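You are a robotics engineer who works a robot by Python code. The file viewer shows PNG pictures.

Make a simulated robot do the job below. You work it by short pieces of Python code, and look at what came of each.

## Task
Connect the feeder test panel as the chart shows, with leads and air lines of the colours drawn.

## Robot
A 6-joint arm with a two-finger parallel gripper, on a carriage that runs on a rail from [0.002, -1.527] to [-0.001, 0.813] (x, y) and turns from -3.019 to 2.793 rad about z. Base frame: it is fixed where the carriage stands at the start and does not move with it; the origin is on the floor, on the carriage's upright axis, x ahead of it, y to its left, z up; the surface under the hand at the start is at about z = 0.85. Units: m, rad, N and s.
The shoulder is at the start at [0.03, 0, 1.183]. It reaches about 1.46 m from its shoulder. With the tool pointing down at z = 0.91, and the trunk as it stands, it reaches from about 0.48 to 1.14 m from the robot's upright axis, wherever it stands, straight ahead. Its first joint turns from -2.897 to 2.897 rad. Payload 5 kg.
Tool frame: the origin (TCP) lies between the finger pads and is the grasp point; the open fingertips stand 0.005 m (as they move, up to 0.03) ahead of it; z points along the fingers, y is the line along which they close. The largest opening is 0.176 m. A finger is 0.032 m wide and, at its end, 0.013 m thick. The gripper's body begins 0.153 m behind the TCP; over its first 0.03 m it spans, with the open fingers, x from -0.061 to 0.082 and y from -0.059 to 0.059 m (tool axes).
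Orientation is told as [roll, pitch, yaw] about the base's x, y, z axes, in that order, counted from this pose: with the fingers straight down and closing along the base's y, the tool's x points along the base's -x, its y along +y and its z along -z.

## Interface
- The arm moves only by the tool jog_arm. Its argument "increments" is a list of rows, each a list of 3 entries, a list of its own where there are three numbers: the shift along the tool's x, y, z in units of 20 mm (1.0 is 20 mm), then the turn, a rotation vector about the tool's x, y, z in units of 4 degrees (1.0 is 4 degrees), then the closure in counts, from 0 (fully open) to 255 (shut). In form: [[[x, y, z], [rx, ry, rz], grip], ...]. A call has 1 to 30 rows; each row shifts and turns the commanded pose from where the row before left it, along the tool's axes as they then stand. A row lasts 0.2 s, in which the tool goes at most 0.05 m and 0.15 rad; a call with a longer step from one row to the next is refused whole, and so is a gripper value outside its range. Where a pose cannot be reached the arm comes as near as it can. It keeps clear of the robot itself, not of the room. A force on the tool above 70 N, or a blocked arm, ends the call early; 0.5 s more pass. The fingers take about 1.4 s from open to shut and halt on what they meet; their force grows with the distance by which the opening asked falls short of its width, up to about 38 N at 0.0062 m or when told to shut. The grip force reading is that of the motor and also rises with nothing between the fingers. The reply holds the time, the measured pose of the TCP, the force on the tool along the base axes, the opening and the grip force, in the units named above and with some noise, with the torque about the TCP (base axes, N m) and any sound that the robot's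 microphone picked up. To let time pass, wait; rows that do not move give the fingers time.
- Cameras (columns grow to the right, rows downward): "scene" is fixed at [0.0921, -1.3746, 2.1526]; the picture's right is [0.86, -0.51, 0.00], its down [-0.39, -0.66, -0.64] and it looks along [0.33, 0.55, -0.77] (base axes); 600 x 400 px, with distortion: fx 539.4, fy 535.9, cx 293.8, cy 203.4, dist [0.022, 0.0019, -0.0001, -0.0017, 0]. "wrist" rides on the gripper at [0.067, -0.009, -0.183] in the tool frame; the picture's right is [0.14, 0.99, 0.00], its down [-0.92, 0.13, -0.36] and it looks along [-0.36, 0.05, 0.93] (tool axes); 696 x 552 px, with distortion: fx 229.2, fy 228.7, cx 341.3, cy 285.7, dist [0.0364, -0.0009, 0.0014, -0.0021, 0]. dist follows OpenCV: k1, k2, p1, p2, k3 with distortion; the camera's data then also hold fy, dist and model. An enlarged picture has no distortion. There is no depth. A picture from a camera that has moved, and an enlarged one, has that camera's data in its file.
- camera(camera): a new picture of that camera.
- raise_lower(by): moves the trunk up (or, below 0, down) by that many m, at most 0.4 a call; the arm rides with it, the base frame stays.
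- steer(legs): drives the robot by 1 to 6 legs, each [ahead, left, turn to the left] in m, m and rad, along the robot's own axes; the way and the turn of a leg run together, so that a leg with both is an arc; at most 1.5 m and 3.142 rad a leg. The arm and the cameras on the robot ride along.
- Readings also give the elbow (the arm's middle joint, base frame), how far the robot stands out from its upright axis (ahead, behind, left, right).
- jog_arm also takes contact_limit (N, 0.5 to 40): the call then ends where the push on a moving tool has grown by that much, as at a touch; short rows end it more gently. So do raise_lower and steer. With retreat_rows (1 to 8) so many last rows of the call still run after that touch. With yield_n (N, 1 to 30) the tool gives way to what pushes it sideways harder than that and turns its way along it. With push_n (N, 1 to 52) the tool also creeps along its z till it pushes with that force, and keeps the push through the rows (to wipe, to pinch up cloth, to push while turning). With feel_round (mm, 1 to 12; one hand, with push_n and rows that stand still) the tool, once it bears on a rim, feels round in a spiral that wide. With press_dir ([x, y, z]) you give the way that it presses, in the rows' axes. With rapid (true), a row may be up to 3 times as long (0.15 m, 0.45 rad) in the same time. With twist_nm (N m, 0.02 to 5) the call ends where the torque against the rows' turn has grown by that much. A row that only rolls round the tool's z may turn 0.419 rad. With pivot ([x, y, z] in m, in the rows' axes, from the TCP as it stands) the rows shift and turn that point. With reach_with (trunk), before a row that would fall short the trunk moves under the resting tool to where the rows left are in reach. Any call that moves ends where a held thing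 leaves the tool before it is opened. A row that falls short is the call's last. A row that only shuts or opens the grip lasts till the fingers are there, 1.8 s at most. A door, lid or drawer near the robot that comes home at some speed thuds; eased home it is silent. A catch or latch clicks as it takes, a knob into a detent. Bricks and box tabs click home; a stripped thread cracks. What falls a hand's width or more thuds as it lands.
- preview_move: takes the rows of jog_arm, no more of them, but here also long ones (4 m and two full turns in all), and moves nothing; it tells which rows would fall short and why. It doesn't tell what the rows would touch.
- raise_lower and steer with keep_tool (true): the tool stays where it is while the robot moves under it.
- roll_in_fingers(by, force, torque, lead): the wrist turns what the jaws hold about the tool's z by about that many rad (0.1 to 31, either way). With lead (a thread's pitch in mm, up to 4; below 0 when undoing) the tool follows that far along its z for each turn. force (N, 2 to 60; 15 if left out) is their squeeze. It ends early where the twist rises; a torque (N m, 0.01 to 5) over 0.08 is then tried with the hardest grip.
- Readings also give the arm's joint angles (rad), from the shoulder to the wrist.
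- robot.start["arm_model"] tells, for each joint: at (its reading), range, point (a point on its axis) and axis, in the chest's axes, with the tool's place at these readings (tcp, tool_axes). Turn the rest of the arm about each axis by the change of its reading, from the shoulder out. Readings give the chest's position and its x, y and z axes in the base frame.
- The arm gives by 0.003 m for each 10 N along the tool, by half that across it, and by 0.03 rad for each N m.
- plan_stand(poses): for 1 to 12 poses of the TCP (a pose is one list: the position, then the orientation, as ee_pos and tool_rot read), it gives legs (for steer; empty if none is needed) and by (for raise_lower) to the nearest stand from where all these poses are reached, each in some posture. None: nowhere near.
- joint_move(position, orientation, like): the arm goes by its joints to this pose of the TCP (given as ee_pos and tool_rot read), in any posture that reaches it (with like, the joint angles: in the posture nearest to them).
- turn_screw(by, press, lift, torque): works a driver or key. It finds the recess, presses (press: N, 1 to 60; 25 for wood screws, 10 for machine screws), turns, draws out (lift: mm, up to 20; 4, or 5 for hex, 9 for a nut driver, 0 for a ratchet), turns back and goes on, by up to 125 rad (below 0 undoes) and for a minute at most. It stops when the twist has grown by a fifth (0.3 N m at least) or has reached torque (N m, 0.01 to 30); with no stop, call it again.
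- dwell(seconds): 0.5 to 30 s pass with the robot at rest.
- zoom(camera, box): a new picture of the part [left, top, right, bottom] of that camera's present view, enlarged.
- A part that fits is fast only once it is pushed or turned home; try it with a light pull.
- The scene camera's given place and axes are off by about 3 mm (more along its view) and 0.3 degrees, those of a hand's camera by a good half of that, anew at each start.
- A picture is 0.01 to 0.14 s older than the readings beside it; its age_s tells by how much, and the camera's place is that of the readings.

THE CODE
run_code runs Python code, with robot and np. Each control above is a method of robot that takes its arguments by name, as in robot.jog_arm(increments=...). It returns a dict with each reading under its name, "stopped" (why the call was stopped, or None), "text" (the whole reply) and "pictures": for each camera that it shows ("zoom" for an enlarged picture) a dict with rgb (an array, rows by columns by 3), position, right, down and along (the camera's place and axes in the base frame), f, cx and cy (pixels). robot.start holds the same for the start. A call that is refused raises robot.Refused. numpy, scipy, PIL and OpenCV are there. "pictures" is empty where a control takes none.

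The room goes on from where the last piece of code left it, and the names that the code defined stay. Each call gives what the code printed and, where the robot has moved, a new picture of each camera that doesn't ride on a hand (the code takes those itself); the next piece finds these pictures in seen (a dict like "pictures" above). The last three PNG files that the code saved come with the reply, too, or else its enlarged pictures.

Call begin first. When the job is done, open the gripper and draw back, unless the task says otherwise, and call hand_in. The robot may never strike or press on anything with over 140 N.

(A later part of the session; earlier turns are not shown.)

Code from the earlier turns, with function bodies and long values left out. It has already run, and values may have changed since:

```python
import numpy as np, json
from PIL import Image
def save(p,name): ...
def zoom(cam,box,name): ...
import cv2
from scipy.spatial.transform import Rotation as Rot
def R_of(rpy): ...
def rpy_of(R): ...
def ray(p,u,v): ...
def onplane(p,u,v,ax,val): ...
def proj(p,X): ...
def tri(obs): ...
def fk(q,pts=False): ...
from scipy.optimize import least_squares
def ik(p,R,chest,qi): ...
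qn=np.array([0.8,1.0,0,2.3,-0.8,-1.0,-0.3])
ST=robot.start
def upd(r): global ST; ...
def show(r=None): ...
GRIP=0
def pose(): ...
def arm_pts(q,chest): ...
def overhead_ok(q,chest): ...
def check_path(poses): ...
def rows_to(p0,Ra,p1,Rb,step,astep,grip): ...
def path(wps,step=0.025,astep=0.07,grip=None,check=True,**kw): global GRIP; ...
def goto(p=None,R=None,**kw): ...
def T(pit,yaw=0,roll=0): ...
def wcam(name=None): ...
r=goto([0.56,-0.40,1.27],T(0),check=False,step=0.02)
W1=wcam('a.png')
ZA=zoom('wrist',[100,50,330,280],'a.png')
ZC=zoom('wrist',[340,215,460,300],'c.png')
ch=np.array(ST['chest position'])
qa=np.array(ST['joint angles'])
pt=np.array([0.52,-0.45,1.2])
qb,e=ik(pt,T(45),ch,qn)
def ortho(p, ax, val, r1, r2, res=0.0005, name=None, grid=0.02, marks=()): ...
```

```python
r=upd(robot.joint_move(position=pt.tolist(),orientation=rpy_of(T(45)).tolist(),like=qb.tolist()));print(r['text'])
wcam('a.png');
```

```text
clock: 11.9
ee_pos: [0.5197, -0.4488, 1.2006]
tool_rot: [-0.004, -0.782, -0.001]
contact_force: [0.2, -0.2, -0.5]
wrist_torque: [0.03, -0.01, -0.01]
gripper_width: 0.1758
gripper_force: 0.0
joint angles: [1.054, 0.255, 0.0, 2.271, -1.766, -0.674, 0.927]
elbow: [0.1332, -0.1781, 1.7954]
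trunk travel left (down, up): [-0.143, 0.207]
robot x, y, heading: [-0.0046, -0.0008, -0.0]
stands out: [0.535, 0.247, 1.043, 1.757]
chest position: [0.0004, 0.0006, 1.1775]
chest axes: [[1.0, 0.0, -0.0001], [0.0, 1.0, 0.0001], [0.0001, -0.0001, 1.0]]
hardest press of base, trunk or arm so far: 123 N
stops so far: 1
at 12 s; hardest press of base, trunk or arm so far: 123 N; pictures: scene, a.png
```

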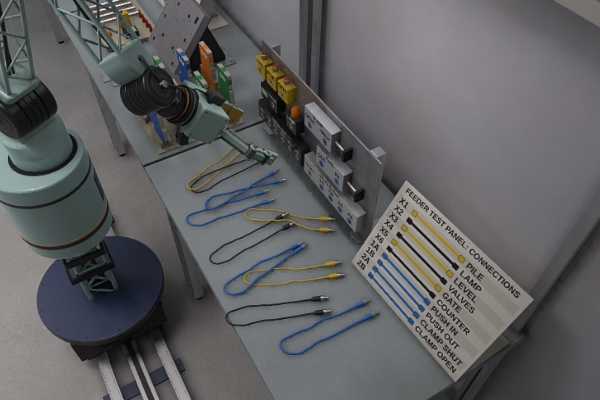

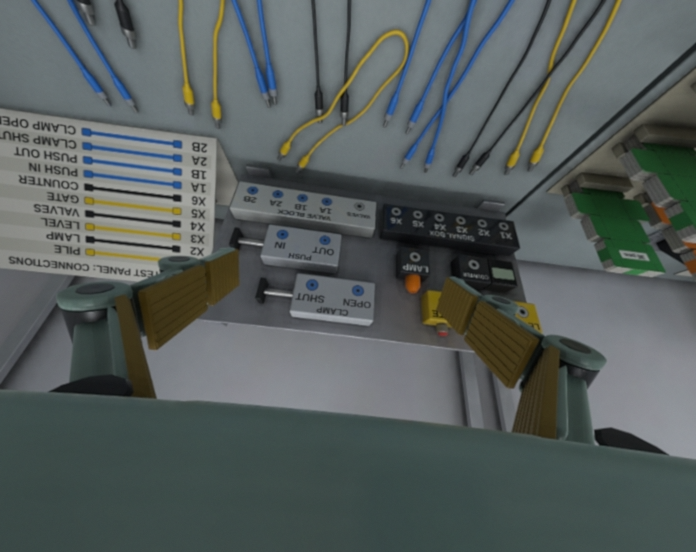

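```python
import time
t0=time.time()
r=goto([0.56,-0.45,1.08],T(50));show()
W2=wcam()
print(time.time()-t0)
ortho(W2,0,0.70,(-0.72,-0.02),(0.84,1.26),0.0007,'a.png',0.05);
Z1=zoom('wrist',[190,210,390,400],'b.png')
Z2=zoom('wrist',[380,230,600,430],'c.png')
print(time.time()-t0)
```

```text
t 13.6 p [0.5597, -0.4521, 1.0802] rot [0.008, -0.875, 0.0] F [-1.2, 1.3, 0.0] w 0.1758 gf 0.0 q [1.028, 0.49, 0.0, 2.34, -1.314, -0.752, 0.403] stop None
1.8378841876983643
4.789515495300293
at 14 s; hardest press of base, trunk or arm so far: 123 N; pictures: scene, a.png, b.png, c.png
```

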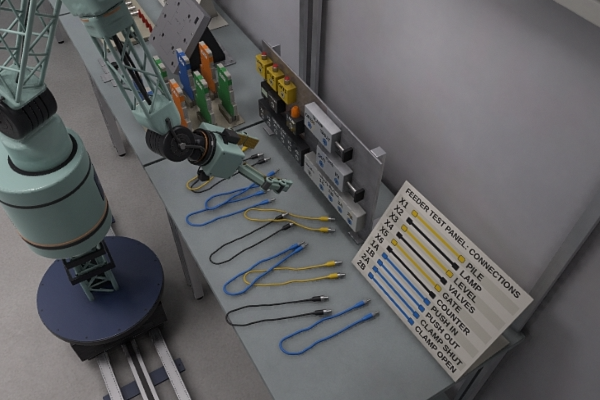

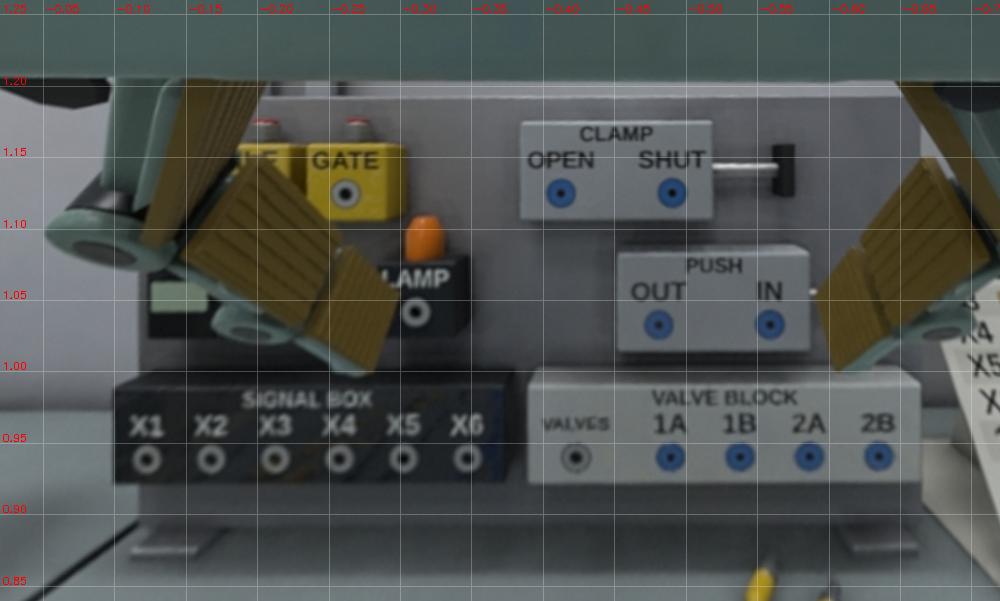

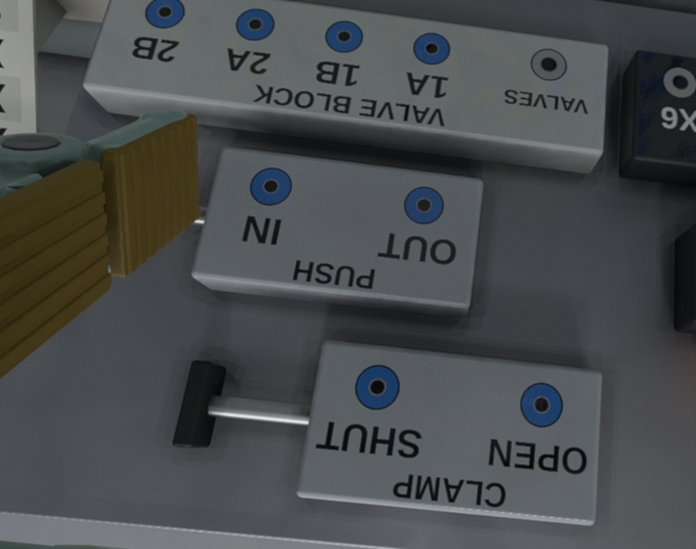

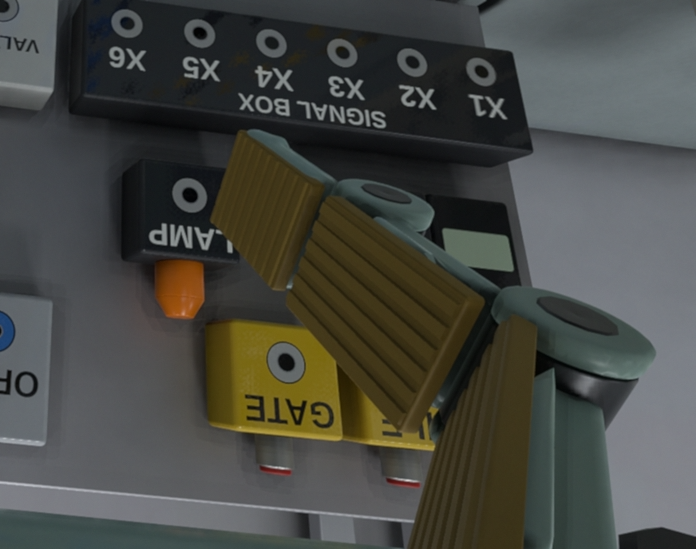

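```python
def grip(c,n=1,**kw):
    global GRIP
    GRIP=int(c)
    return upd(robot.jog_arm(increments=[[[0,0,0],[0,0,0],GRIP]]*n,**kw))
for i in range(4):
    p=wcam();print(p['position'],p['along'],p['right'])
for c in (150,200,220,235,255):
    r=grip(c);r=upd(robot.dwell(seconds=0.5));print(c);show()
    if c==220: wcam('a.png');zoom('scene',[220,130,320,210],'c.png')
wcam('b.png');
```

```text
[ 0.3759 -0.4636  1.1474] [ 0.9446  0.0565 -0.3231] [-0.0935  0.9905 -0.1004]
[ 0.3759 -0.4636  1.1474] [ 0.9446  0.0565 -0.3231] [-0.0935  0.9905 -0.1004]
[ 0.3759 -0.4636  1.1474] [ 0.9446  0.0565 -0.3231] [-0.0935  0.9905 -0.1004]
[ 0.3759 -0.4636  1.1474] [ 0.9446  0.0565 -0.3231] [-0.0935  0.9905 -0.1004]
150
t 15.3 p [0.5598, -0.452, 1.0799] rot [0.006, -0.875, 0.0] F [-0.3, -1.2, 0.0] w 0.0726 gf 0.1 q [1.028, 0.49, 0.0, 2.344, -1.307, -0.756, 0.394] stop None
200
t 16.6 p [0.5598, -0.452, 1.0799] rot [0.005, -0.875, 0.001] F [-0.3, -0.6, -0.5] w 0.0375 gf 0.2 q [1.028, 0.49, 0.0, 2.344, -1.307, -0.756, 0.394] stop None
220
t 17.7 p [0.5598, -0.452, 1.0799] rot [0.007, -0.876, 0.003] F [-0.5, 0.2, -0.2] w 0.0246 gf 0.1 q [1.028, 0.49, 0.0, 2.344, -1.307, -0.756, 0.394] stop None
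235
t 18.9 p [0.5598, -0.452, 1.0799] rot [0.004, -0.878, 0.0] F [0.0, 0.7, -0.4] w 0.0135 gf 0.1 q [1.028, 0.49, 0.0, 2.344, -1.307, -0.756, 0.394] stop None
255
t 20.0 p [0.5598, -0.452, 1.0799] rot [0.004, -0.878, 0.0] F [-0.2, 0.1, 0.5] w 0.0 gf 29.1 q [1.028, 0.49, 0.0, 2.344, -1.307, -0.756, 0.394] stop None
at 20 s; hardest press of base, trunk or arm so far: 123 N; pictures: scene, a.png, c.png, b.png
```

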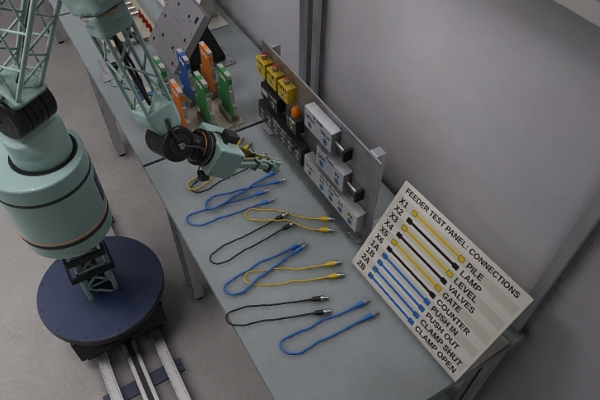

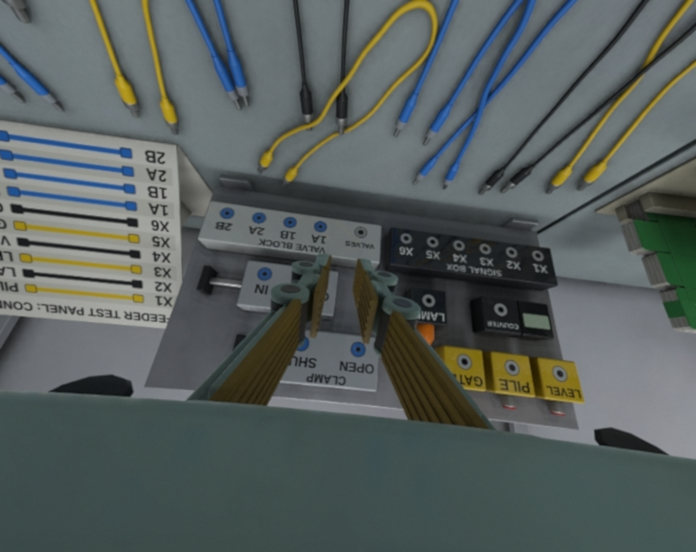

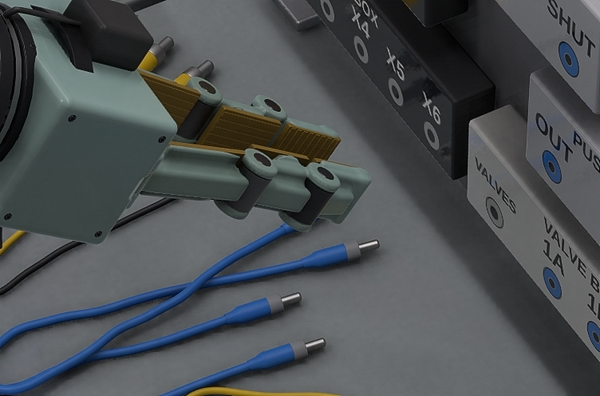

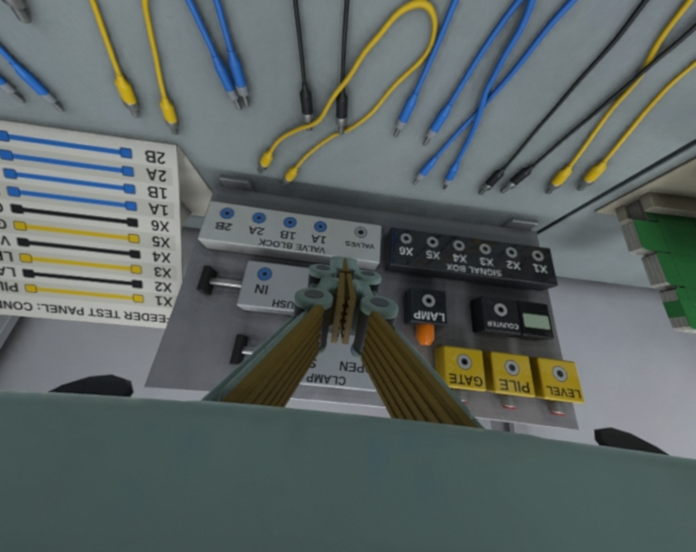

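```python
grip(235)
W3=wcam();print(W3['position'],W3['along'],W3['right'])
px=dict(X1=(538,258),X2=(512,253),X3=(485,249),X4=(459,245),X5=(432,242),X6=(405,238),VALVES=(361,231),A1=(320,226),B1=(290,222),A2=(259,217),B2=(227,213),IN=(264,274),OPEN=(358,349),LAMP=(429,300),COUNTER=(501,309),GATE=(464,361),PILE=(512,368),LEVEL=(560,373))
SOCK={k:onplane(W3,*v,0,0.70) for k,v in px.items()}
SOCK['OUT']=np.array([0.70,-0.481,1.033]);SOCK['SHUT']=np.array([0.70,-0.490,1.126])
def zoom_at(X,half=58,cam='wrist',p=None,name=None):
    p=p or robot.camera(camera=cam)['pictures'][cam]
    u,v=proj(p,X)[0];h,w=p['rgb'].shape[:2];hv=half*h/w
    u=np.clip(u,half,w-half);v=np.clip(v,hv,h-hv)
    z=robot.zoom(camera=cam,box=[float(u-half),float(v-hv),float(u+half),float(v+hv)])['pictures']['zoom']
    if name: save(z,name)
    return z
print(SOCK)
z=zoom_at(SOCK['A1'],p=W3,name='a.png');print(z['f'],z['cx'],z['cy'])
ortho(z,0,0.70,(-0.56,-0.40),(0.90,0.98),0.00016,'b.png',0.01);
z=zoom_at(SOCK['X5'],p=W3)
ortho(z,0,0.70,(-0.38,-0.22),(0.90,0.98),0.00016,'c.png',0.01);
```

```text
[ 0.3771 -0.4632  1.1454] [ 0.9458  0.0573 -0.3198] [-0.0944  0.9903 -0.1019]
{'X1': array([ 0.7   , -0.1224,  0.9437]), 'X2': array([ 0.7   , -0.1661,  0.9407]), 'X3': array([ 0.7  , -0.212,  0.94 ]), 'X4': array([ 0.7   , -0.2563,  0.9391]), 'X5': array([ 0.7   , -0.3022,  0.9404]), 'X6': array([ 0.7   , -0.3477,  0.9399]), 'VALVES': array([ 0.7   , -0.4212,  0.9384]), 'A1': array([ 0.7   , -0.4881,  0.94  ]), 'B1': array([ 0.7   , -0.5359,  0.9406]), 'A2': array([ 0.7   , -0.5843,  0.9399]), 'B2': array([ 0.7   , -0.6325,  0.9412]), 'IN': array([ 0.7   , -0.5576,  1.0333]), 'OPEN': array([ 0.7   , -0.4114,  1.1241]), 'LAMP': array([ 0.7   , -0.3093,  1.0411]), 'COUNTER': array([ 0.7   , -0.1973,  1.0406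]), 'GATE': array([ 0.7   , -0.2614,  1.1234]), 'PILE': array([ 0.7   , -0.193 ,  1.1247]), 'LEVEL': array([ 0.7   , -0.1242,  1.1231]), 'OUT': array([ 0.7  , -0.481,  1.033]), 'SHUT': array([ 0.7  , -0.49 ,  1.126])}
1373.7 474.2 631.0
at 21 s; hardest press of base, trunk or arm so far: 123 N; pictures: scene, a.png, b.png, c.png
```

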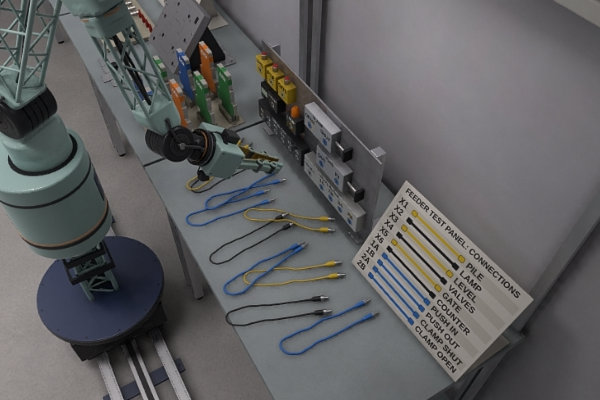

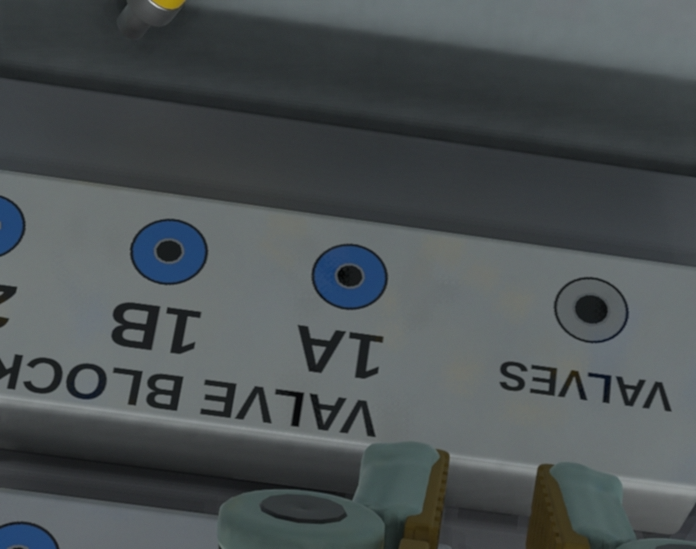

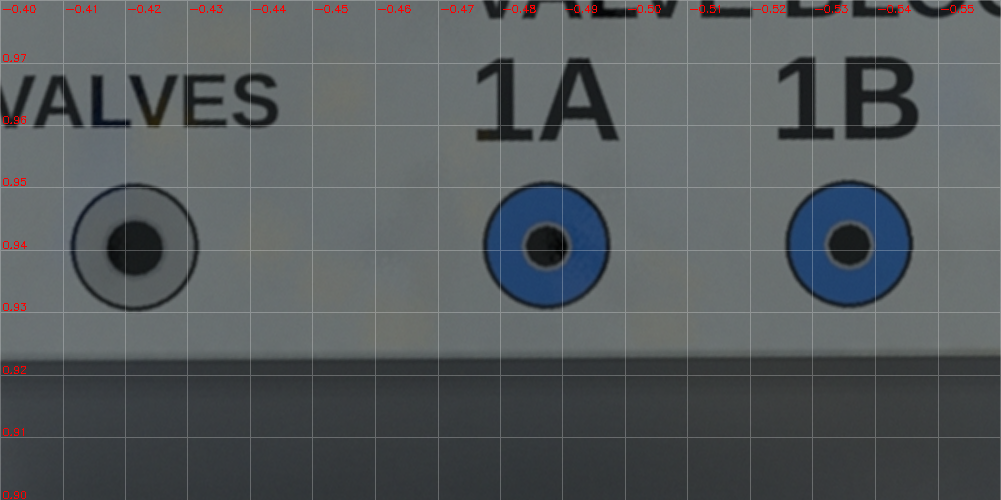

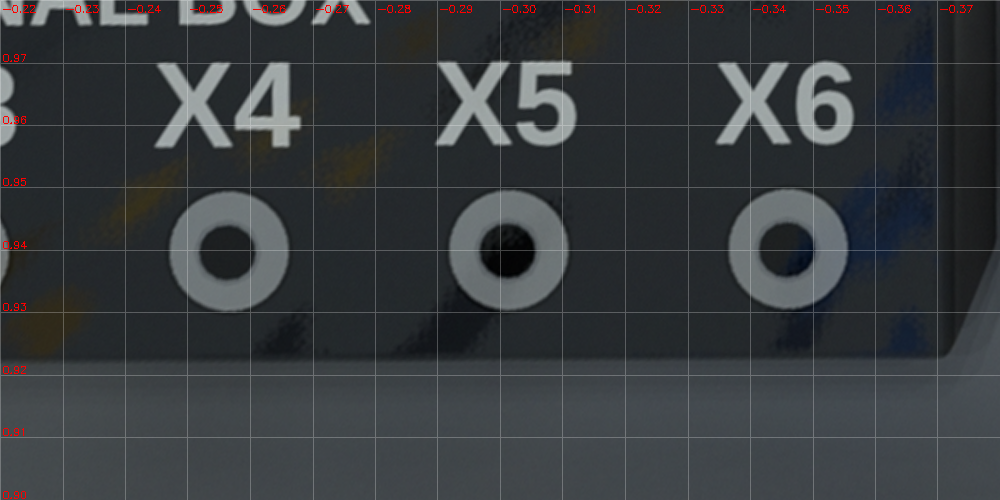

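```python
for i in range(6):
    r=upd(robot.dwell(seconds=0.5));r2=robot.camera(camera='wrist');p=r2['pictures']['wrist']
    pp,R=pose()
    C=np.stack([p['right'],p['down'],p['along']],1)
    print(pp,r['tool_rot'],p['position'],p['along'],p['right'],(R.T@(p['position']-pp)))
print(r2.keys());print(r2['text']);print(p['position'].tolist(),p['along'].tolist());print(R.T@C)
```

```text
[ 0.5598 -0.452   1.0799] [0.005, -0.876, 0.001] [ 0.3771 -0.4632  1.1454] [ 0.9458  0.0572 -0.3197] [-0.0944  0.9903 -0.102 ] [ 0.0667 -0.0101 -0.1823]
[ 0.5598 -0.452   1.0799] [0.007, -0.876, 0.003] [ 0.3771 -0.4631  1.1454] [ 0.9458  0.0572 -0.3197] [-0.0944  0.9903 -0.102 ] [ 0.0667 -0.0093 -0.1824]
[ 0.5598 -0.452   1.0799] [0.007, -0.876, 0.003] [ 0.3771 -0.4631  1.1454] [ 0.9458  0.0573 -0.3198] [-0.0944  0.9903 -0.1019] [ 0.0667 -0.0093 -0.1824]
[ 0.5598 -0.452   1.0799] [0.006, -0.876, 0.002] [ 0.3771 -0.4632  1.1454] [ 0.9458  0.0573 -0.3197] [-0.0944  0.9903 -0.102 ] [ 0.0667 -0.0097 -0.1824]
[ 0.5598 -0.452   1.0799] [0.006, -0.876, 0.002] [ 0.3771 -0.4632  1.1454] [ 0.9458  0.0572 -0.3197] [-0.0944  0.9903 -0.102 ] [ 0.0667 -0.0097 -0.1824]
[ 0.5598 -0.452   1.0799] [0.007, -0.878, 0.002] [ 0.3771 -0.4631  1.1454] [ 0.9458  0.0573 -0.3197] [-0.0944  0.9903 -0.1019] [ 0.0663 -0.0095 -0.1825]
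dict_keys(['stopped', 'text', 'taken', 'pictures'])
taken
[0.3771, -0.4631, 1.1454] [0.9458, 0.0573, -0.3197]
[[ 0.1374 -0.9234 -0.3581]
 [ 0.9905  0.1285  0.0489]
 [ 0.0009 -0.3615  0.9324]]
at 24 s; hardest press of base, trunk or arm so far: 123 N; pictures: scene
```

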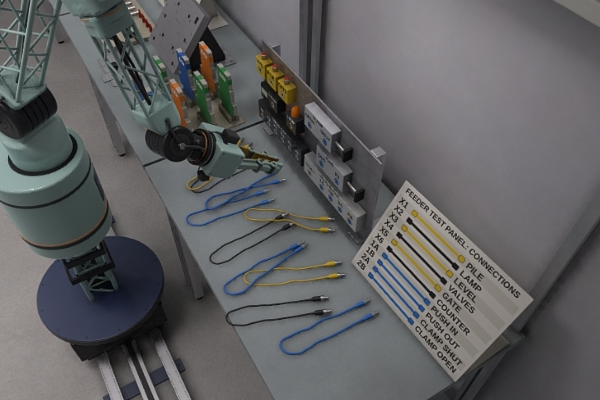

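```python
from scipy.ndimage import map_coordinates, gaussian_filter
from scipy.optimize import minimize
def inview(p,X,m=25):
    u,v=proj(p,X)[0];h,w=p['rgb'].shape[:2]
    return m<u<w-m and m<v<h-m and (np.array(X)-p['position'])@p['along']>0
def ring(p,X,search=0.006):
    res=0.0002;H=0.022
    im=ortho(p,0,X[0],(X[1]-H,X[1]+H),(X[2]-H,X[2]+H),res).astype(float)
    g=gaussian_filter(im.mean(2),1.0)
    rr=np.arange(0.002,0.0116,0.0003)/res;th=np.linspace(0,2*np.pi,48,endpoint=False)
    dx=rr[:,None]*np.cos(th);dy=rr[:,None]*np.sin(th);c0=H/res
    def cost(c):
        s=map_coordinates(g,[c[1]+dy,c[0]+dx],order=1,mode='nearest')
        return s.var(1).mean()/(s.var()+1e-6)
    gs=np.arange(-search,search+1e-9,0.0008)/res
    best=min(((cost((c0+a,c0+b)),c0+a,c0+b) for a in gs for b in gs))
    s=minimize(cost,best[1:],method='Nelder-Mead',options=dict(xatol=0.02,fatol=1e-5,initial_simplex=np.array(best[1:])+np.array([[0,0],[1.5,0],[0,1.5]])))
    Y=np.array([X[0],X[1]+H-s.x[0]*res,X[2]+H-s.x[1]*res])
    return Y,s.fun
OBS=[]
def camax(p): return np.stack([p['right'],p['down'],p['along']],1)
def survey(names=None,half=75):
    upd(robot.dwell(seconds=0.8));w=wcam();todo=[k for k in (names or SOCK) if inview(w,SOCK[k],30) and proj(w,SOCK[k])[0][1]<400];got={}
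    while todo:
        uv={k:proj(w,SOCK[k])[0] for k in todo};k0=min(todo,key=lambda k:uv[k][0])
        grp=[k for k in todo if uv[k][0]-uv[k0][0]<2*half-34 and abs(uv[k][1]-uv[k0][1])<half*0.79-14]
        c=np.array([uv[k] for k in grp]);c=(c.min(0)+c.max(0))/2;hv=half*552/696
        c=[np.clip(c[0],half,696-half),np.clip(c[1],hv,552-hv)]
        z=robot.zoom(camera='wrist',box=[float(c[0]-half),float(c[1]-hv),float(c[0]+half),float(c[1]+hv)])['pictures']['zoom']
        for k in list(todo):
            if k in grp or inview(z,SOCK[k],60):
                todo.remove(k)
                if not inview(z,SOCK[k],30): continue
                Y,f=ring(z,SOCK[k])
                if f<0.15:
                    d=Y-z['position'];d=camax(z).T@d
                    OBS.append((k,z['position'].copy(),camax(z),d/np.linalg.norm(d),f));got[k]=(Y[1:].round(4).tolist(),round(float(f),3))
    return got
t0=time.time();print(survey());print(time.time()-t0)
```

```text
{'A1': ([-0.4874, 0.9408], 0.02), 'B1': ([-0.5358, 0.941], 0.01), 'A2': ([-0.5841, 0.9412], 0.015), 'B2': ([-0.6324, 0.9414], 0.018), 'VALVES': ([-0.4215, 0.9405], 0.007), 'IN': ([-0.5568, 1.033], 0.013), 'OPEN': ([-0.4114, 1.1246], 0.084), 'X2': ([-0.1667, 0.9393], 0.015), 'X3': ([-0.2116, 0.9394], 0.014), 'X4': ([-0.2564, 0.9397], 0.015), 'X5': ([-0.3012, 0.9399], 0.017), 'X6': ([-0.3459, 0.9401], 0.013), 'X1': ([-0.1219, 0.9391], 0.016), 'LAMP': ([-0.3097, 1.0418], 0.008), 'COUNTER': ([-0.1978, 1.0414], 0.008), 'GATE': ([-0.261, 1.1243], 0.008), 'PILE': ([-0.1928, 1.1241], 0.018), 'LEVEL': ([-0.1246, 1.1239], 0.038)}
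7.159351825714111
at 25 s; hardest press of base, trunk or arm so far: 123 N; pictures: scene, 071_zoom.png, 072_zoom.png, 073_zoom.png
```

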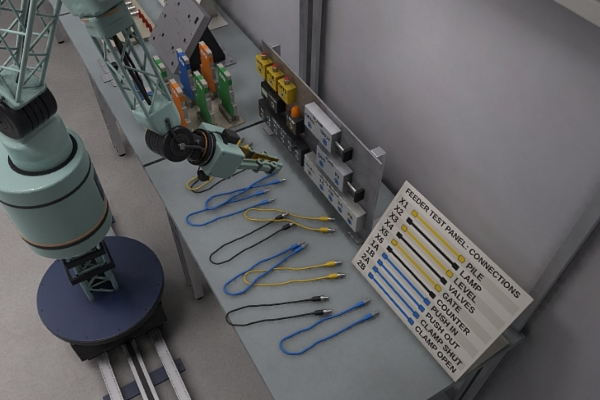

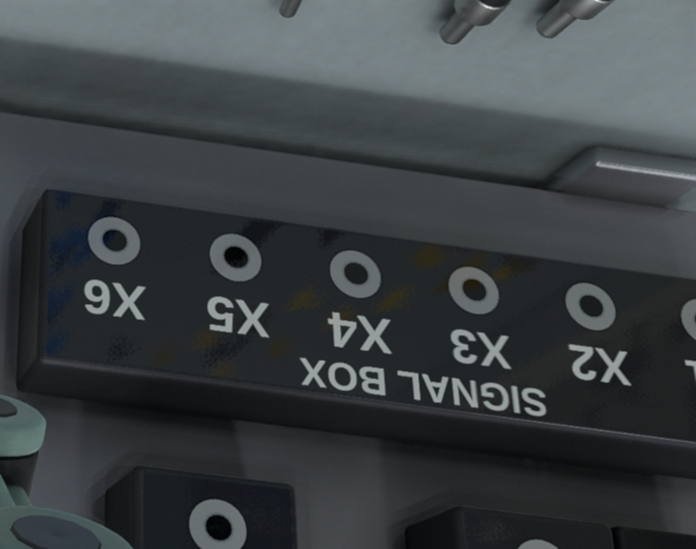

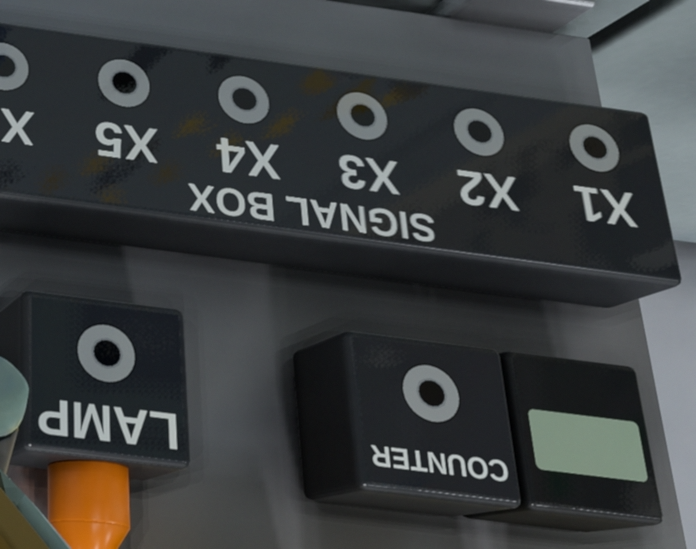

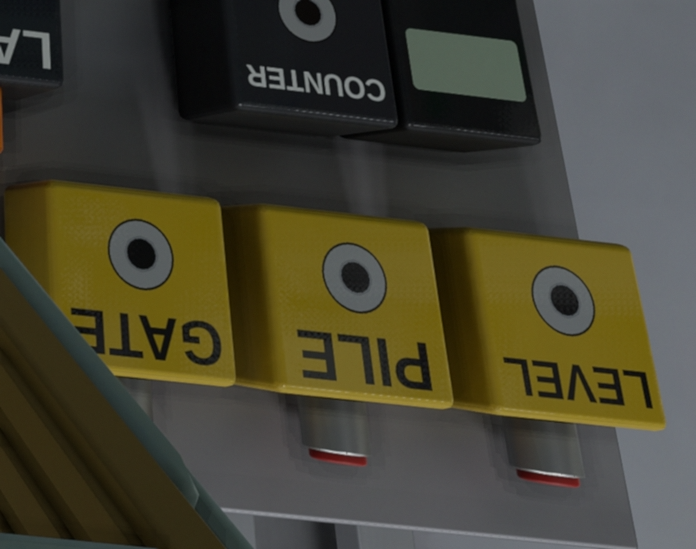

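```python
def trisock(k,dR=np.eye(3),dt=np.zeros(3)):
    A=np.zeros((3,3));b=np.zeros(3);L=[]
    for kk,o,C,d,f in OBS:
        if kk!=k: continue
        oo=o+C@dt;dd=C@dR@d;M=np.eye(3)-np.outer(dd,dd);A+=M;b+=M@oo;L.append((oo,M))
    if len(L)<2: return None,[]
    X=np.linalg.solve(A,b);return X,[M@(X-o) for o,M in L]
goto([0.57,-0.52,1.05],T(50));print(survey())
for k in SOCK:
    X,e=trisock(k)
    if X is not None: print(k,X,np.round([np.linalg.norm(x)*1000 for x in e],2))
```

```text
{'A1': ([-0.4901, 0.941], 0.013), 'B1': ([-0.5386, 0.9412], 0.01), 'A2': ([-0.587, 0.9414], 0.015), 'B2': ([-0.6354, 0.9416], 0.016), 'SHUT': ([-0.4915, 1.1251], 0.01), 'X4': ([-0.2593, 0.94], 0.019), 'X5': ([-0.304, 0.9402], 0.01), 'X6': ([-0.3486, 0.9404], 0.009), 'VALVES': ([-0.4242, 0.9407], 0.004), 'LAMP': ([-0.3126, 1.0421], 0.017), 'COUNTER': ([-0.201, 1.0417], 0.012), 'GATE': ([-0.2639, 1.1244], 0.017), 'X1': ([-0.1253, 0.9395], 0.025), 'X2': ([-0.17, 0.9397], 0.022), 'X3': ([-0.2147, 0.9399], 0.018)}
X1 [ 0.7137 -0.1075  0.931 ] [0.58 0.58]
X2 [ 0.7135 -0.1544  0.9312] [0.58 0.58]
X3 [ 0.7133 -0.2012  0.9316] [0.57 0.57]
X4 [ 0.7132 -0.2479  0.9318] [0.54 0.54]
X5 [ 0.7134 -0.2944  0.9319] [0.55 0.55]
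X6 [ 0.7139 -0.3407  0.9318] [0.55 0.55]
VALVES [ 0.7151 -0.4194  0.9315] [0.57 0.57]
A1 [ 0.7168 -0.4884  0.9308] [0.63 0.63]
B1 [ 0.7187 -0.5396  0.9298] [0.68 0.68]
A2 [ 0.7211 -0.5915  0.9286] [0.76 0.76]
B2 [ 0.7245 -0.6445  0.9268] [0.86 0.86]
LAMP [ 0.7122 -0.304   1.0385] [0.58 0.58]
COUNTER [ 0.7125 -0.1878  1.038 ] [0.57 0.57]
GATE [ 0.7115 -0.254   1.124 ] [0.57 0.57]
at 26 s; hardest press of base, trunk or arm so far: 123 N; pictures: scene, 082_zoom.png, 083_zoom.png, 084_zoom.png
```

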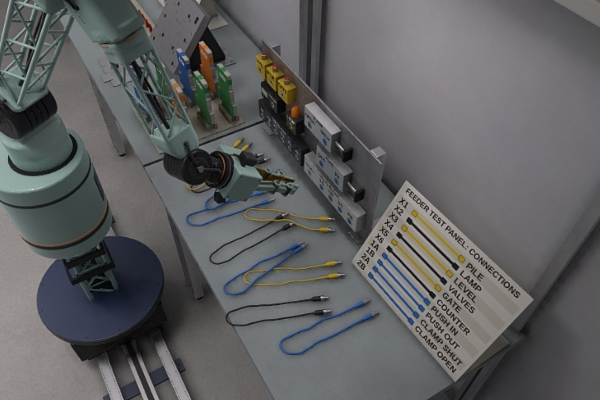

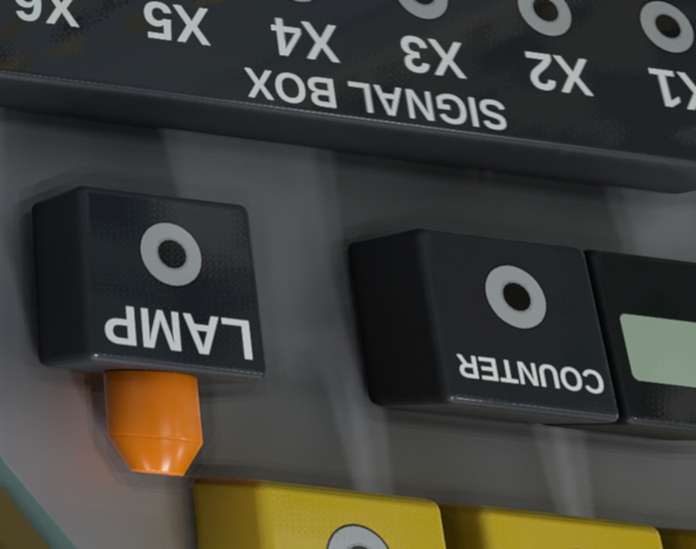

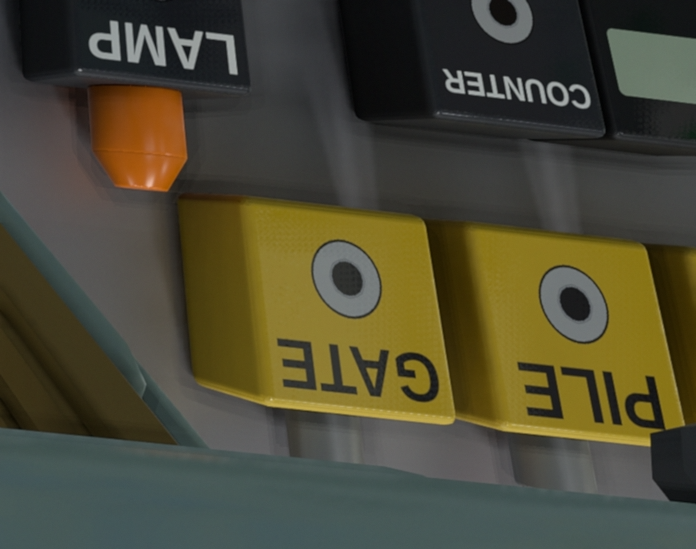

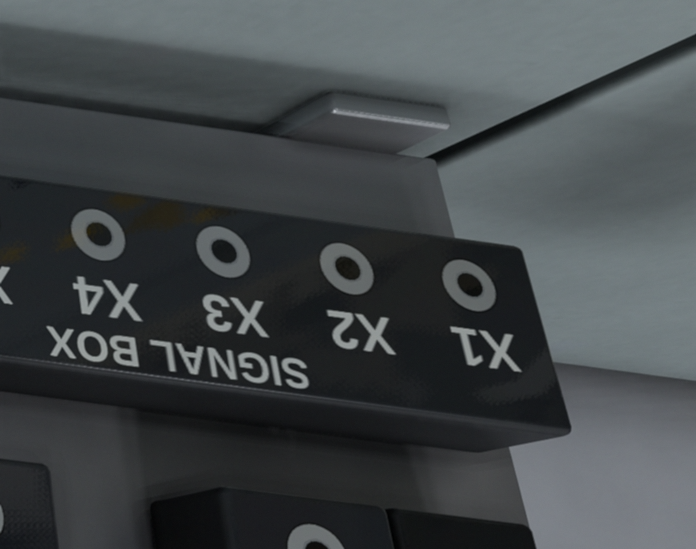

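```python
def quick(tag):
    g=survey(['VALVES','A1','X6'],half=75);print(tag,ST['ee_pos'],ST['joint angles'],ST['chest position'],g)
n0=len(OBS)
goto([0.56,-0.45,1.08],T(50));quick('from -y')
goto([0.56,-0.42,1.08],T(50));quick('+y more')
goto([0.56,-0.45,1.08],T(50));quick('from +y')
goto([0.56,-0.45,1.05],T(50));quick('down')
goto([0.56,-0.45,1.08],T(50));quick('from below')
goto([0.56,-0.45,1.11],T(50));quick('up')
goto([0.56,-0.45,1.08],T(50));quick('from above')
```

```text
from -y [0.5595, -0.4495, 1.0782] [1.026, 0.49, 0.0, 2.353, -1.286, -0.754, 0.377] [0.0003, 0.0007, 1.1775] {'VALVES': ([-0.4221, 0.9393], 0.006), 'A1': ([-0.4885, 0.9396], 0.023), 'X6': ([-0.3461, 0.939], 0.013)}
+y more [0.5572, -0.4195, 1.0793] [0.995, 0.469, 0.0, 2.409, -1.22, -0.756, 0.326] [0.0003, 0.0007, 1.1775] {'VALVES': ([-0.4204, 0.941], 0.005), 'A1': ([-0.4865, 0.9411], 0.02), 'X6': ([-0.3446, 0.9407], 0.009)}
from +y [0.5611, -0.4489, 1.0784] [1.019, 0.489, 0.0, 2.347, -1.293, -0.744, 0.393] [0.0003, 0.0007, 1.1775] {'VALVES': ([-0.4214, 0.941], 0.007), 'A1': ([-0.4876, 0.9414], 0.021), 'X6': ([-0.3455, 0.9406], 0.009)}
down [0.5599, -0.4519, 1.0513] [1.023, 0.538, 0.0, 2.36, -1.234, -0.763, 0.309] [0.0003, 0.0007, 1.1775] {'VALVES': ([-0.421, 0.9391], 0.006), 'A1': ([-0.4871, 0.9392], 0.014), 'X6': ([-0.3452, 0.9388], 0.007)}
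from below [0.5588, -0.4484, 1.0799] [1.023, 0.489, 0.0, 2.356, -1.278, -0.752, 0.372] [0.0003, 0.0007, 1.1775] {'VALVES': ([-0.4216, 0.9418], 0.007), 'A1': ([-0.4875, 0.9422], 0.021), 'X6': ([-0.3461, 0.9413], 0.009)}
up [0.5605, -0.4517, 1.1094] [1.023, 0.44, 0.0, 2.335, -1.354, -0.735, 0.471] [0.0003, 0.0007, 1.1775] {'VALVES': ([-0.4216, 0.9422], 0.008), 'A1': ([-0.4875, 0.9426], 0.02), 'X6': ([-0.3459, 0.9418], 0.01)}
from above [0.561, -0.4487, 1.0813] [1.016, 0.483, 0.0, 2.354, -1.279, -0.738, 0.382] [0.0003, 0.0007, 1.1775] {'VALVES': ([-0.4218, 0.9419], 0.007), 'A1': ([-0.4878, 0.9421], 0.021), 'X6': ([-0.3461, 0.9416], 0.01)}
at 38 s; hardest press of base, trunk or arm so far: 123 N; pictures: scene, 105_zoom.png, 109_zoom.png, 113_zoom.png
```

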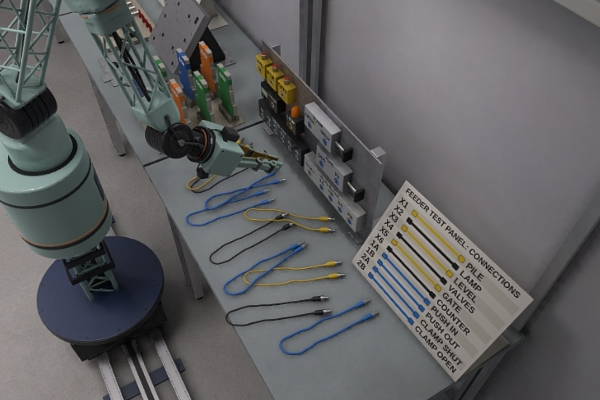

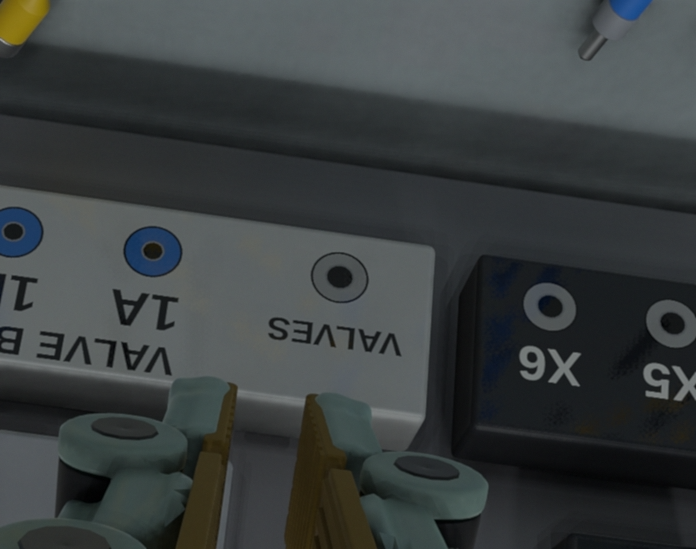

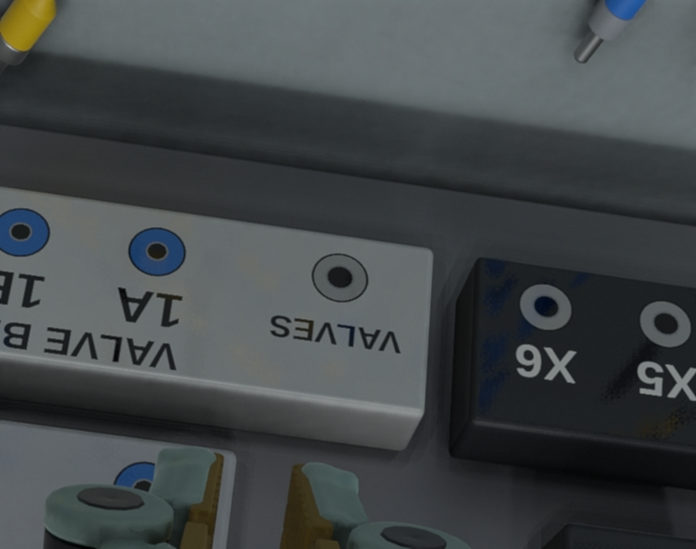

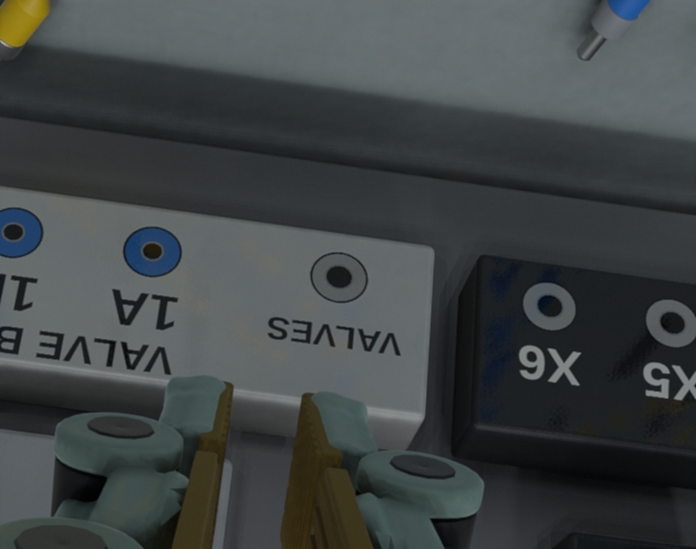

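```python
CMD=list(pose())
def resync():
    CMD[0],CMD[1]=pose()
def path(wps,step=0.025,astep=0.07,grip=None,check=True,quiet=False,**kw):
    global GRIP
    if grip is not None: GRIP=int(grip)
    p,R=CMD[0].copy(),CMD[1].copy();rows=[];poses=[]
    for w in wps:
        p1=np.array(w[0],float) if w[0] is not None else p; R1=w[1] if w[1] is not None else R
        a,b=rows_to(p,R,p1,R1,step,astep,GRIP);rows+=a;poses+=b;p,R=p1,R1
    if check: check_path(poses[::2]+poses[-1:])
    for i in range(0,len(rows),30):
        r=upd(robot.jog_arm(increments=rows[i:i+30],**kw))
        report(r)
        if r['stopped']:
            if not quiet: print('STOPPED:',r['stopped'])
            resync(); return r
    CMD[0],CMD[1]=p,R
    e=np.array(r['ee_pos'])-p
    if np.linalg.norm(e)>0.005: print('pose off',e)
    return r
KNOWN=('clock','ee_pos','tool_rot','contact_force','wrist_torque','gripper_','joint angles','elbow','trunk travel','robot x','stands out','chest ','hardest press','stops so far','joints allow','stopped')
def report(r):
    odd=[l for l in r['text'].split('\n') if l.strip() and not l.startswith(KNOWN)]
    if odd: print('  >>',odd)
def dwell(s=0.6):
    r=upd(robot.dwell(seconds=s));report(r);return r
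for p_,R_ in (([0.60,-0.62,1.05],T(45)),([0.58,-0.55,1.17],T(35)),([0.62,-0.50,0.97],T(45)),([0.60,-0.50,1.0],T(45,20)),([0.60,-0.45,1.02],T(45,-15)),([0.56,-0.50,1.05],T(60,0,15)),([0.56,-0.46,1.12],T(55,0,-12))):
    try:
        goto(p_,R_);print(p_,ST['ee_pos'],survey().keys())
    except RuntimeError as e: print(e)
```

```text
[0.6, -0.62, 1.05] [0.5993, -0.6192, 1.0487] dict_keys(['A1', 'B1', 'A2', 'B2', 'OUT', 'X4', 'X5', 'X6', 'VALVES', 'LAMP', 'COUNTER', 'X2', 'X3'])
[0.58, -0.55, 1.17] [0.5791, -0.5516, 1.1695] dict_keys(['VALVES', 'A1', 'B1', 'A2', 'B2', 'OUT', 'OPEN', 'LAMP', 'X2', 'X3', 'X4', 'X5', 'X6', 'COUNTER', 'GATE', 'PILE', 'LEVEL', 'X1'])
[0.62, -0.5, 0.97] [0.6176, -0.5004, 0.9702] dict_keys(['A2', 'B2', 'OUT', 'X6', 'VALVES', 'X2', 'X3', 'X4', 'X5', 'LAMP', 'X1'])
[0.6, -0.5, 1.0] [0.6003, -0.5006, 0.9988] dict_keys(['B1', 'A2', 'B2', 'IN', 'X5', 'X6', 'X1', 'X2', 'X3', 'X4', 'COUNTER'])
[0.6, -0.45, 1.02] [0.599, -0.4519, 1.0198] dict_keys(['A2', 'B2', 'X5', 'X6', 'VALVES', 'LAMP', 'X2', 'X3', 'X4', 'COUNTER'])
[0.56, -0.5, 1.05] [0.5585, -0.5009, 1.0488] dict_keys(['A1', 'B1', 'A2', 'B2', 'IN', 'SHUT', 'X3', 'X4', 'X5', 'X6', 'VALVES', 'LAMP', 'COUNTER', 'LEVEL', 'GATE', 'PILE', 'X1', 'X2'])
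[0.56, -0.46, 1.12] [0.5583, -0.4612, 1.1194] dict_keys(['A1', 'B1', 'A2', 'B2', 'VALVES', 'IN', 'OUT', 'X3', 'X4', 'X5', 'X6', 'LAMP', 'COUNTER', 'GATE', 'PILE', 'X1', 'X2', 'LEVEL'])
at 57 s; hardest press of base, trunk or arm so far: 123 N; pictures: scene, 175_zoom.png, 176_zoom.png, 177_zoom.png
```

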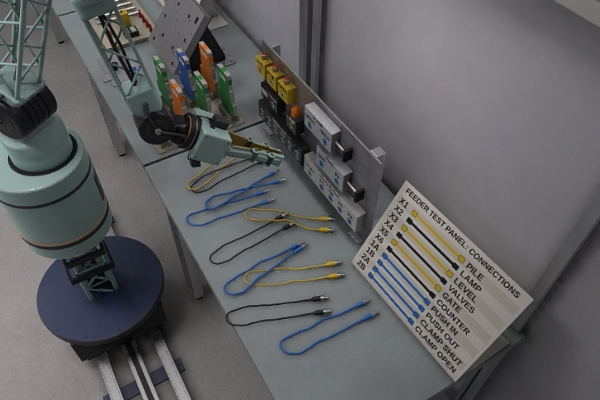

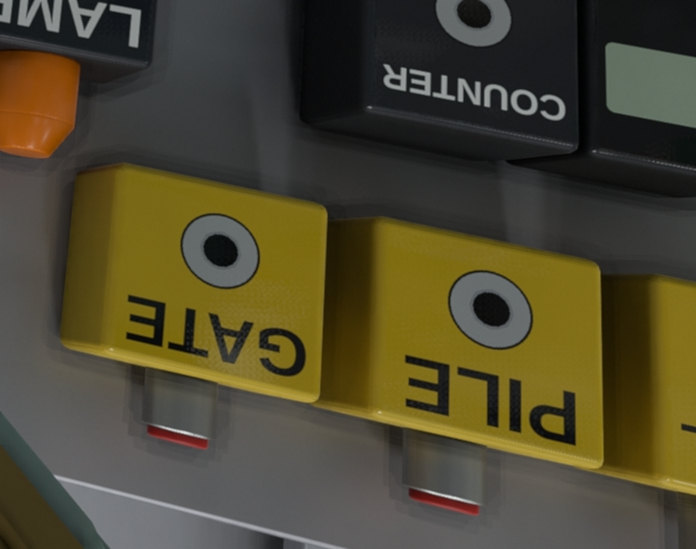

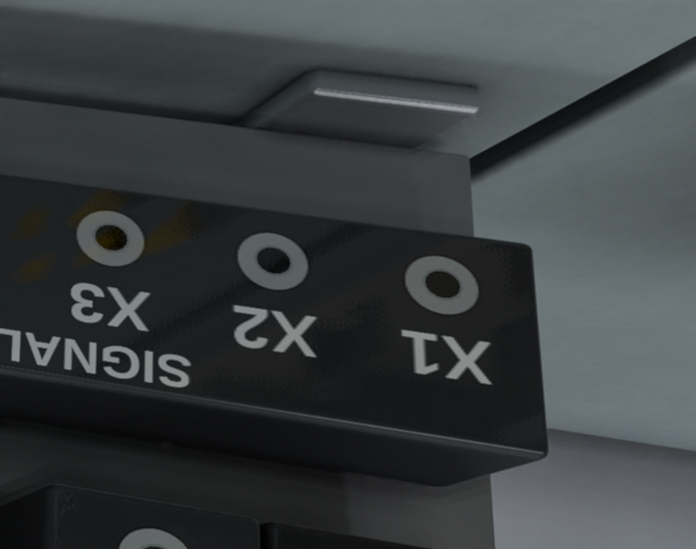

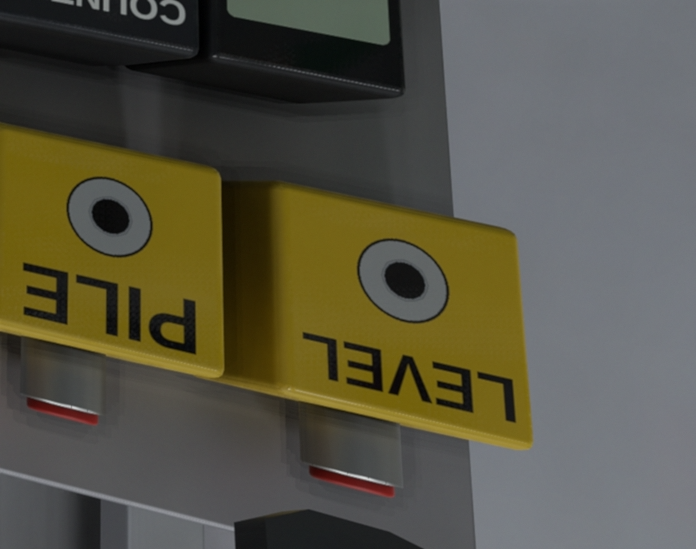

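```python
def steer_to(y,keep=False):
    dy=y-ST['robot x, y, heading'][1]
    r=upd(robot.steer(legs=[[0,float(dy),0]],**({'keep_tool':True} if keep else {})));report(r)
    if r['stopped']: print('STOPPED',r['stopped'])
    dwell(0.5);resync();print('robot',ST['robot x, y, heading'],'tcp',ST['ee_pos'])
goto([0.56,-0.48,1.14],T(45))
steer_to(0.28)
for p_,R_ in (([0.57,-0.2,1.14],T(45)),([0.60,-0.17,1.05],T(50)),([0.62,-0.28,0.98],T(45)),([0.60,-0.3,1.13],T(55))):
    try:
        goto(p_,R_);print(p_,ST['ee_pos'],survey().keys())
    except RuntimeError as e: print(e)
names=list(SOCK);views=[]
vid=[]
for o in OBS:
    if not views or np.linalg.norm(views[-1]-o[1])>0.0004: views.append(o[1])
    vid.append(len(views)-1)
vid=np.array(vid);sid=np.array([names.index(o[0]) for o in OBS]);Oo=np.array([o[1] for o in OBS]);Cc=np.array([o[2] for o in OBS]);Dd=np.array([o[3] for o in OBS])
nv=len(views);ns=len(names)
def ba(x):
    X=x[:3*ns].reshape(-1,3);dr=x[3*ns:3*ns+3];dt=x[3*ns+3:3*ns+6];V=x[3*ns+6:].reshape(-1,6)
    o=Oo+Cc@dt+V[vid,:3];C=Rot.from_rotvec(V[vid,3:]).as_matrix()@Cc@Rot.from_rotvec(dr).as_matrix()
    d=np.einsum('nij,nj->ni',C,Dd);v=X[sid]-o;v/=np.linalg.norm(v,axis=1)[:,None]
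    return np.r_[((v-d)/0.0003).ravel(),V[:,:3].ravel()/0.001,V[:,3:].ravel()/0.001,dr/0.003,dt/0.002]
x0=np.r_[np.array([SOCK[k] for k in names]).ravel(),np.zeros(6+6*nv)]
s=least_squares(ba,x0,loss='soft_l1',x_scale=0.001)
X=s.x[:3*ns].reshape(-1,3)
for k,x in zip(names,X):print(k,x,(sid==names.index(k)).sum())
print('dr',s.x[3*ns:3*ns+3],'dt',s.x[3*ns+3:3*ns+6]);print(s.x[3*ns+6:].reshape(-1,6)*1000);print(np.sqrt((s.fun[:3*len(OBS)]**2).mean())*0.0003)
```

```text
>> ['mean force: [-0.86, 0.45, -0.37]']
robot [0.0012, 0.2767, 0.002] tcp [0.5616, -0.1997, 1.1397]
[0.57, -0.2, 1.14] [0.5692, -0.2003, 1.1401] dict_keys(['A1', 'B1', 'A2', 'B2', 'IN', 'OPEN', 'SHUT', 'X4', 'X5', 'X6', 'VALVES', 'X2', 'X3', 'LAMP', 'COUNTER', 'PILE', 'X1'])
[0.6, -0.17, 1.05] [0.5994, -0.1694, 1.0497] dict_keys(['PILE', 'X1', 'X2', 'LEVEL'])
[0.62, -0.28, 0.98] [0.6195, -0.2796, 0.9808] dict_keys(['X6', 'VALVES', 'X1', 'X2'])
[0.6, -0.3, 1.13] [0.5996, -0.2998, 1.1309] dict_keys(['A1', 'B1', 'A2', 'B2', 'IN', 'OUT', 'OPEN', 'SHUT', 'X4', 'X5', 'X6', 'VALVES', 'LAMP', 'COUNTER', 'PILE', 'LEVEL', 'X1', 'X2', 'X3'])
X1 [ 0.71   -0.1134  0.9355] 11
X2 [ 0.71   -0.1595  0.9355] 13
X3 [ 0.71   -0.2056  0.9356] 11
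X4 [ 0.71   -0.2516  0.9356] 11
X5 [ 0.7101 -0.2977  0.9357] 11
X6 [ 0.7101 -0.3437  0.9357] 19
VALVES [ 0.7102 -0.4217  0.9358] 18
A1 [ 0.7101 -0.4898  0.9358] 15
B1 [ 0.7101 -0.5399  0.9359] 9
A2 [ 0.7102 -0.5899  0.9359] 11
B2 [ 0.7101 -0.64    0.936 ] 11
IN [ 0.7101 -0.5618  1.031 ] 6
OPEN [ 0.7101 -0.4116  1.126 ] 4
LAMP [ 0.7101 -0.3066  1.0408] 10
COUNTER [ 0.7101 -0.1914  1.0407] 10
GATE [ 0.7101 -0.2564  1.1259] 5
PILE [ 0.71   -0.1863  1.1258] 7
LEVEL [ 0.71   -0.1163  1.1258] 6
OUT [ 0.7101 -0.4818  1.0309] 5
SHUT [ 0.71   -0.4917  1.1261] 4
dr [-0.0011 -0.0023  0.0026] dt [-0.0006  0.0003 -0.0006]
[[-0.5712 -0.2209  1.1232 -0.381   0.0729 -0.3194]
 [-0.2493 -0.4617 -0.4262  0.7003 -0.3904  1.9118]
 [ 1.4646  0.5624  0.6538  0.0647 -0.3819  0.1562]
 [ 0.5133 -0.2559 -0.1036 -0.7949 -0.0619  0.2501]
 [ 0.7594 -0.1458 -0.3694  0.4066 -0.013  -0.4092]
 [ 0.4829 -0.4885  0.8734 -0.6718 -0.3135  0.091 ]
 [-0.7362 -0.1222 -0.1923  0.4831  0.1914 -0.31  ]
 [-0.2251 -0.2172  0.0137  0.0496  0.0482 -0.1254]
 [ 0.0391  0.1245 -0.565  -0.294   0.1573  0.214 ]
 [ 0.7285  0.1732 -0.0861 -1.3011 -0.0732 -0.6053]
 [ 0.2134  0.1781 -0.9327  0.2853  0.144   0.0397]
 [-0.8254 -0.8666  0.3463  0.3606  0.0355 -0.2107]
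 [-0.1017 -0.0469 -0.0715  0.3179  0.2153 -0.2321]
 [-0.0672  0.5518  0.8075  1.7911  0.027   0.9117]
 [ 0.2531 -0.0806 -0.2111  0.972   0.174  -0.5487]
 [-0.7199  0.2605 -0.2658  0.2197 -0.4901 -0.4092]
 [ 0.7486  1.3268 -0.6014 -0.025  -0.2252 -0.0217]
 [-0.6038 -0.1427 -0.3624 -0.1795  0.2078 -0.0595]
 [-0.4632 -0.0484  0.3239 -0.9743 -0.029   0.0063]
 [-0.1278  0.289   0.5066 -0.6632  0.5607  0.5979]]
4.1430467104570594e-05
at 69 s; hardest press of base, trunk or arm so far: 123 N; pictures: scene, 218_zoom.png, 219_zoom.png, 220_zoom.png
```

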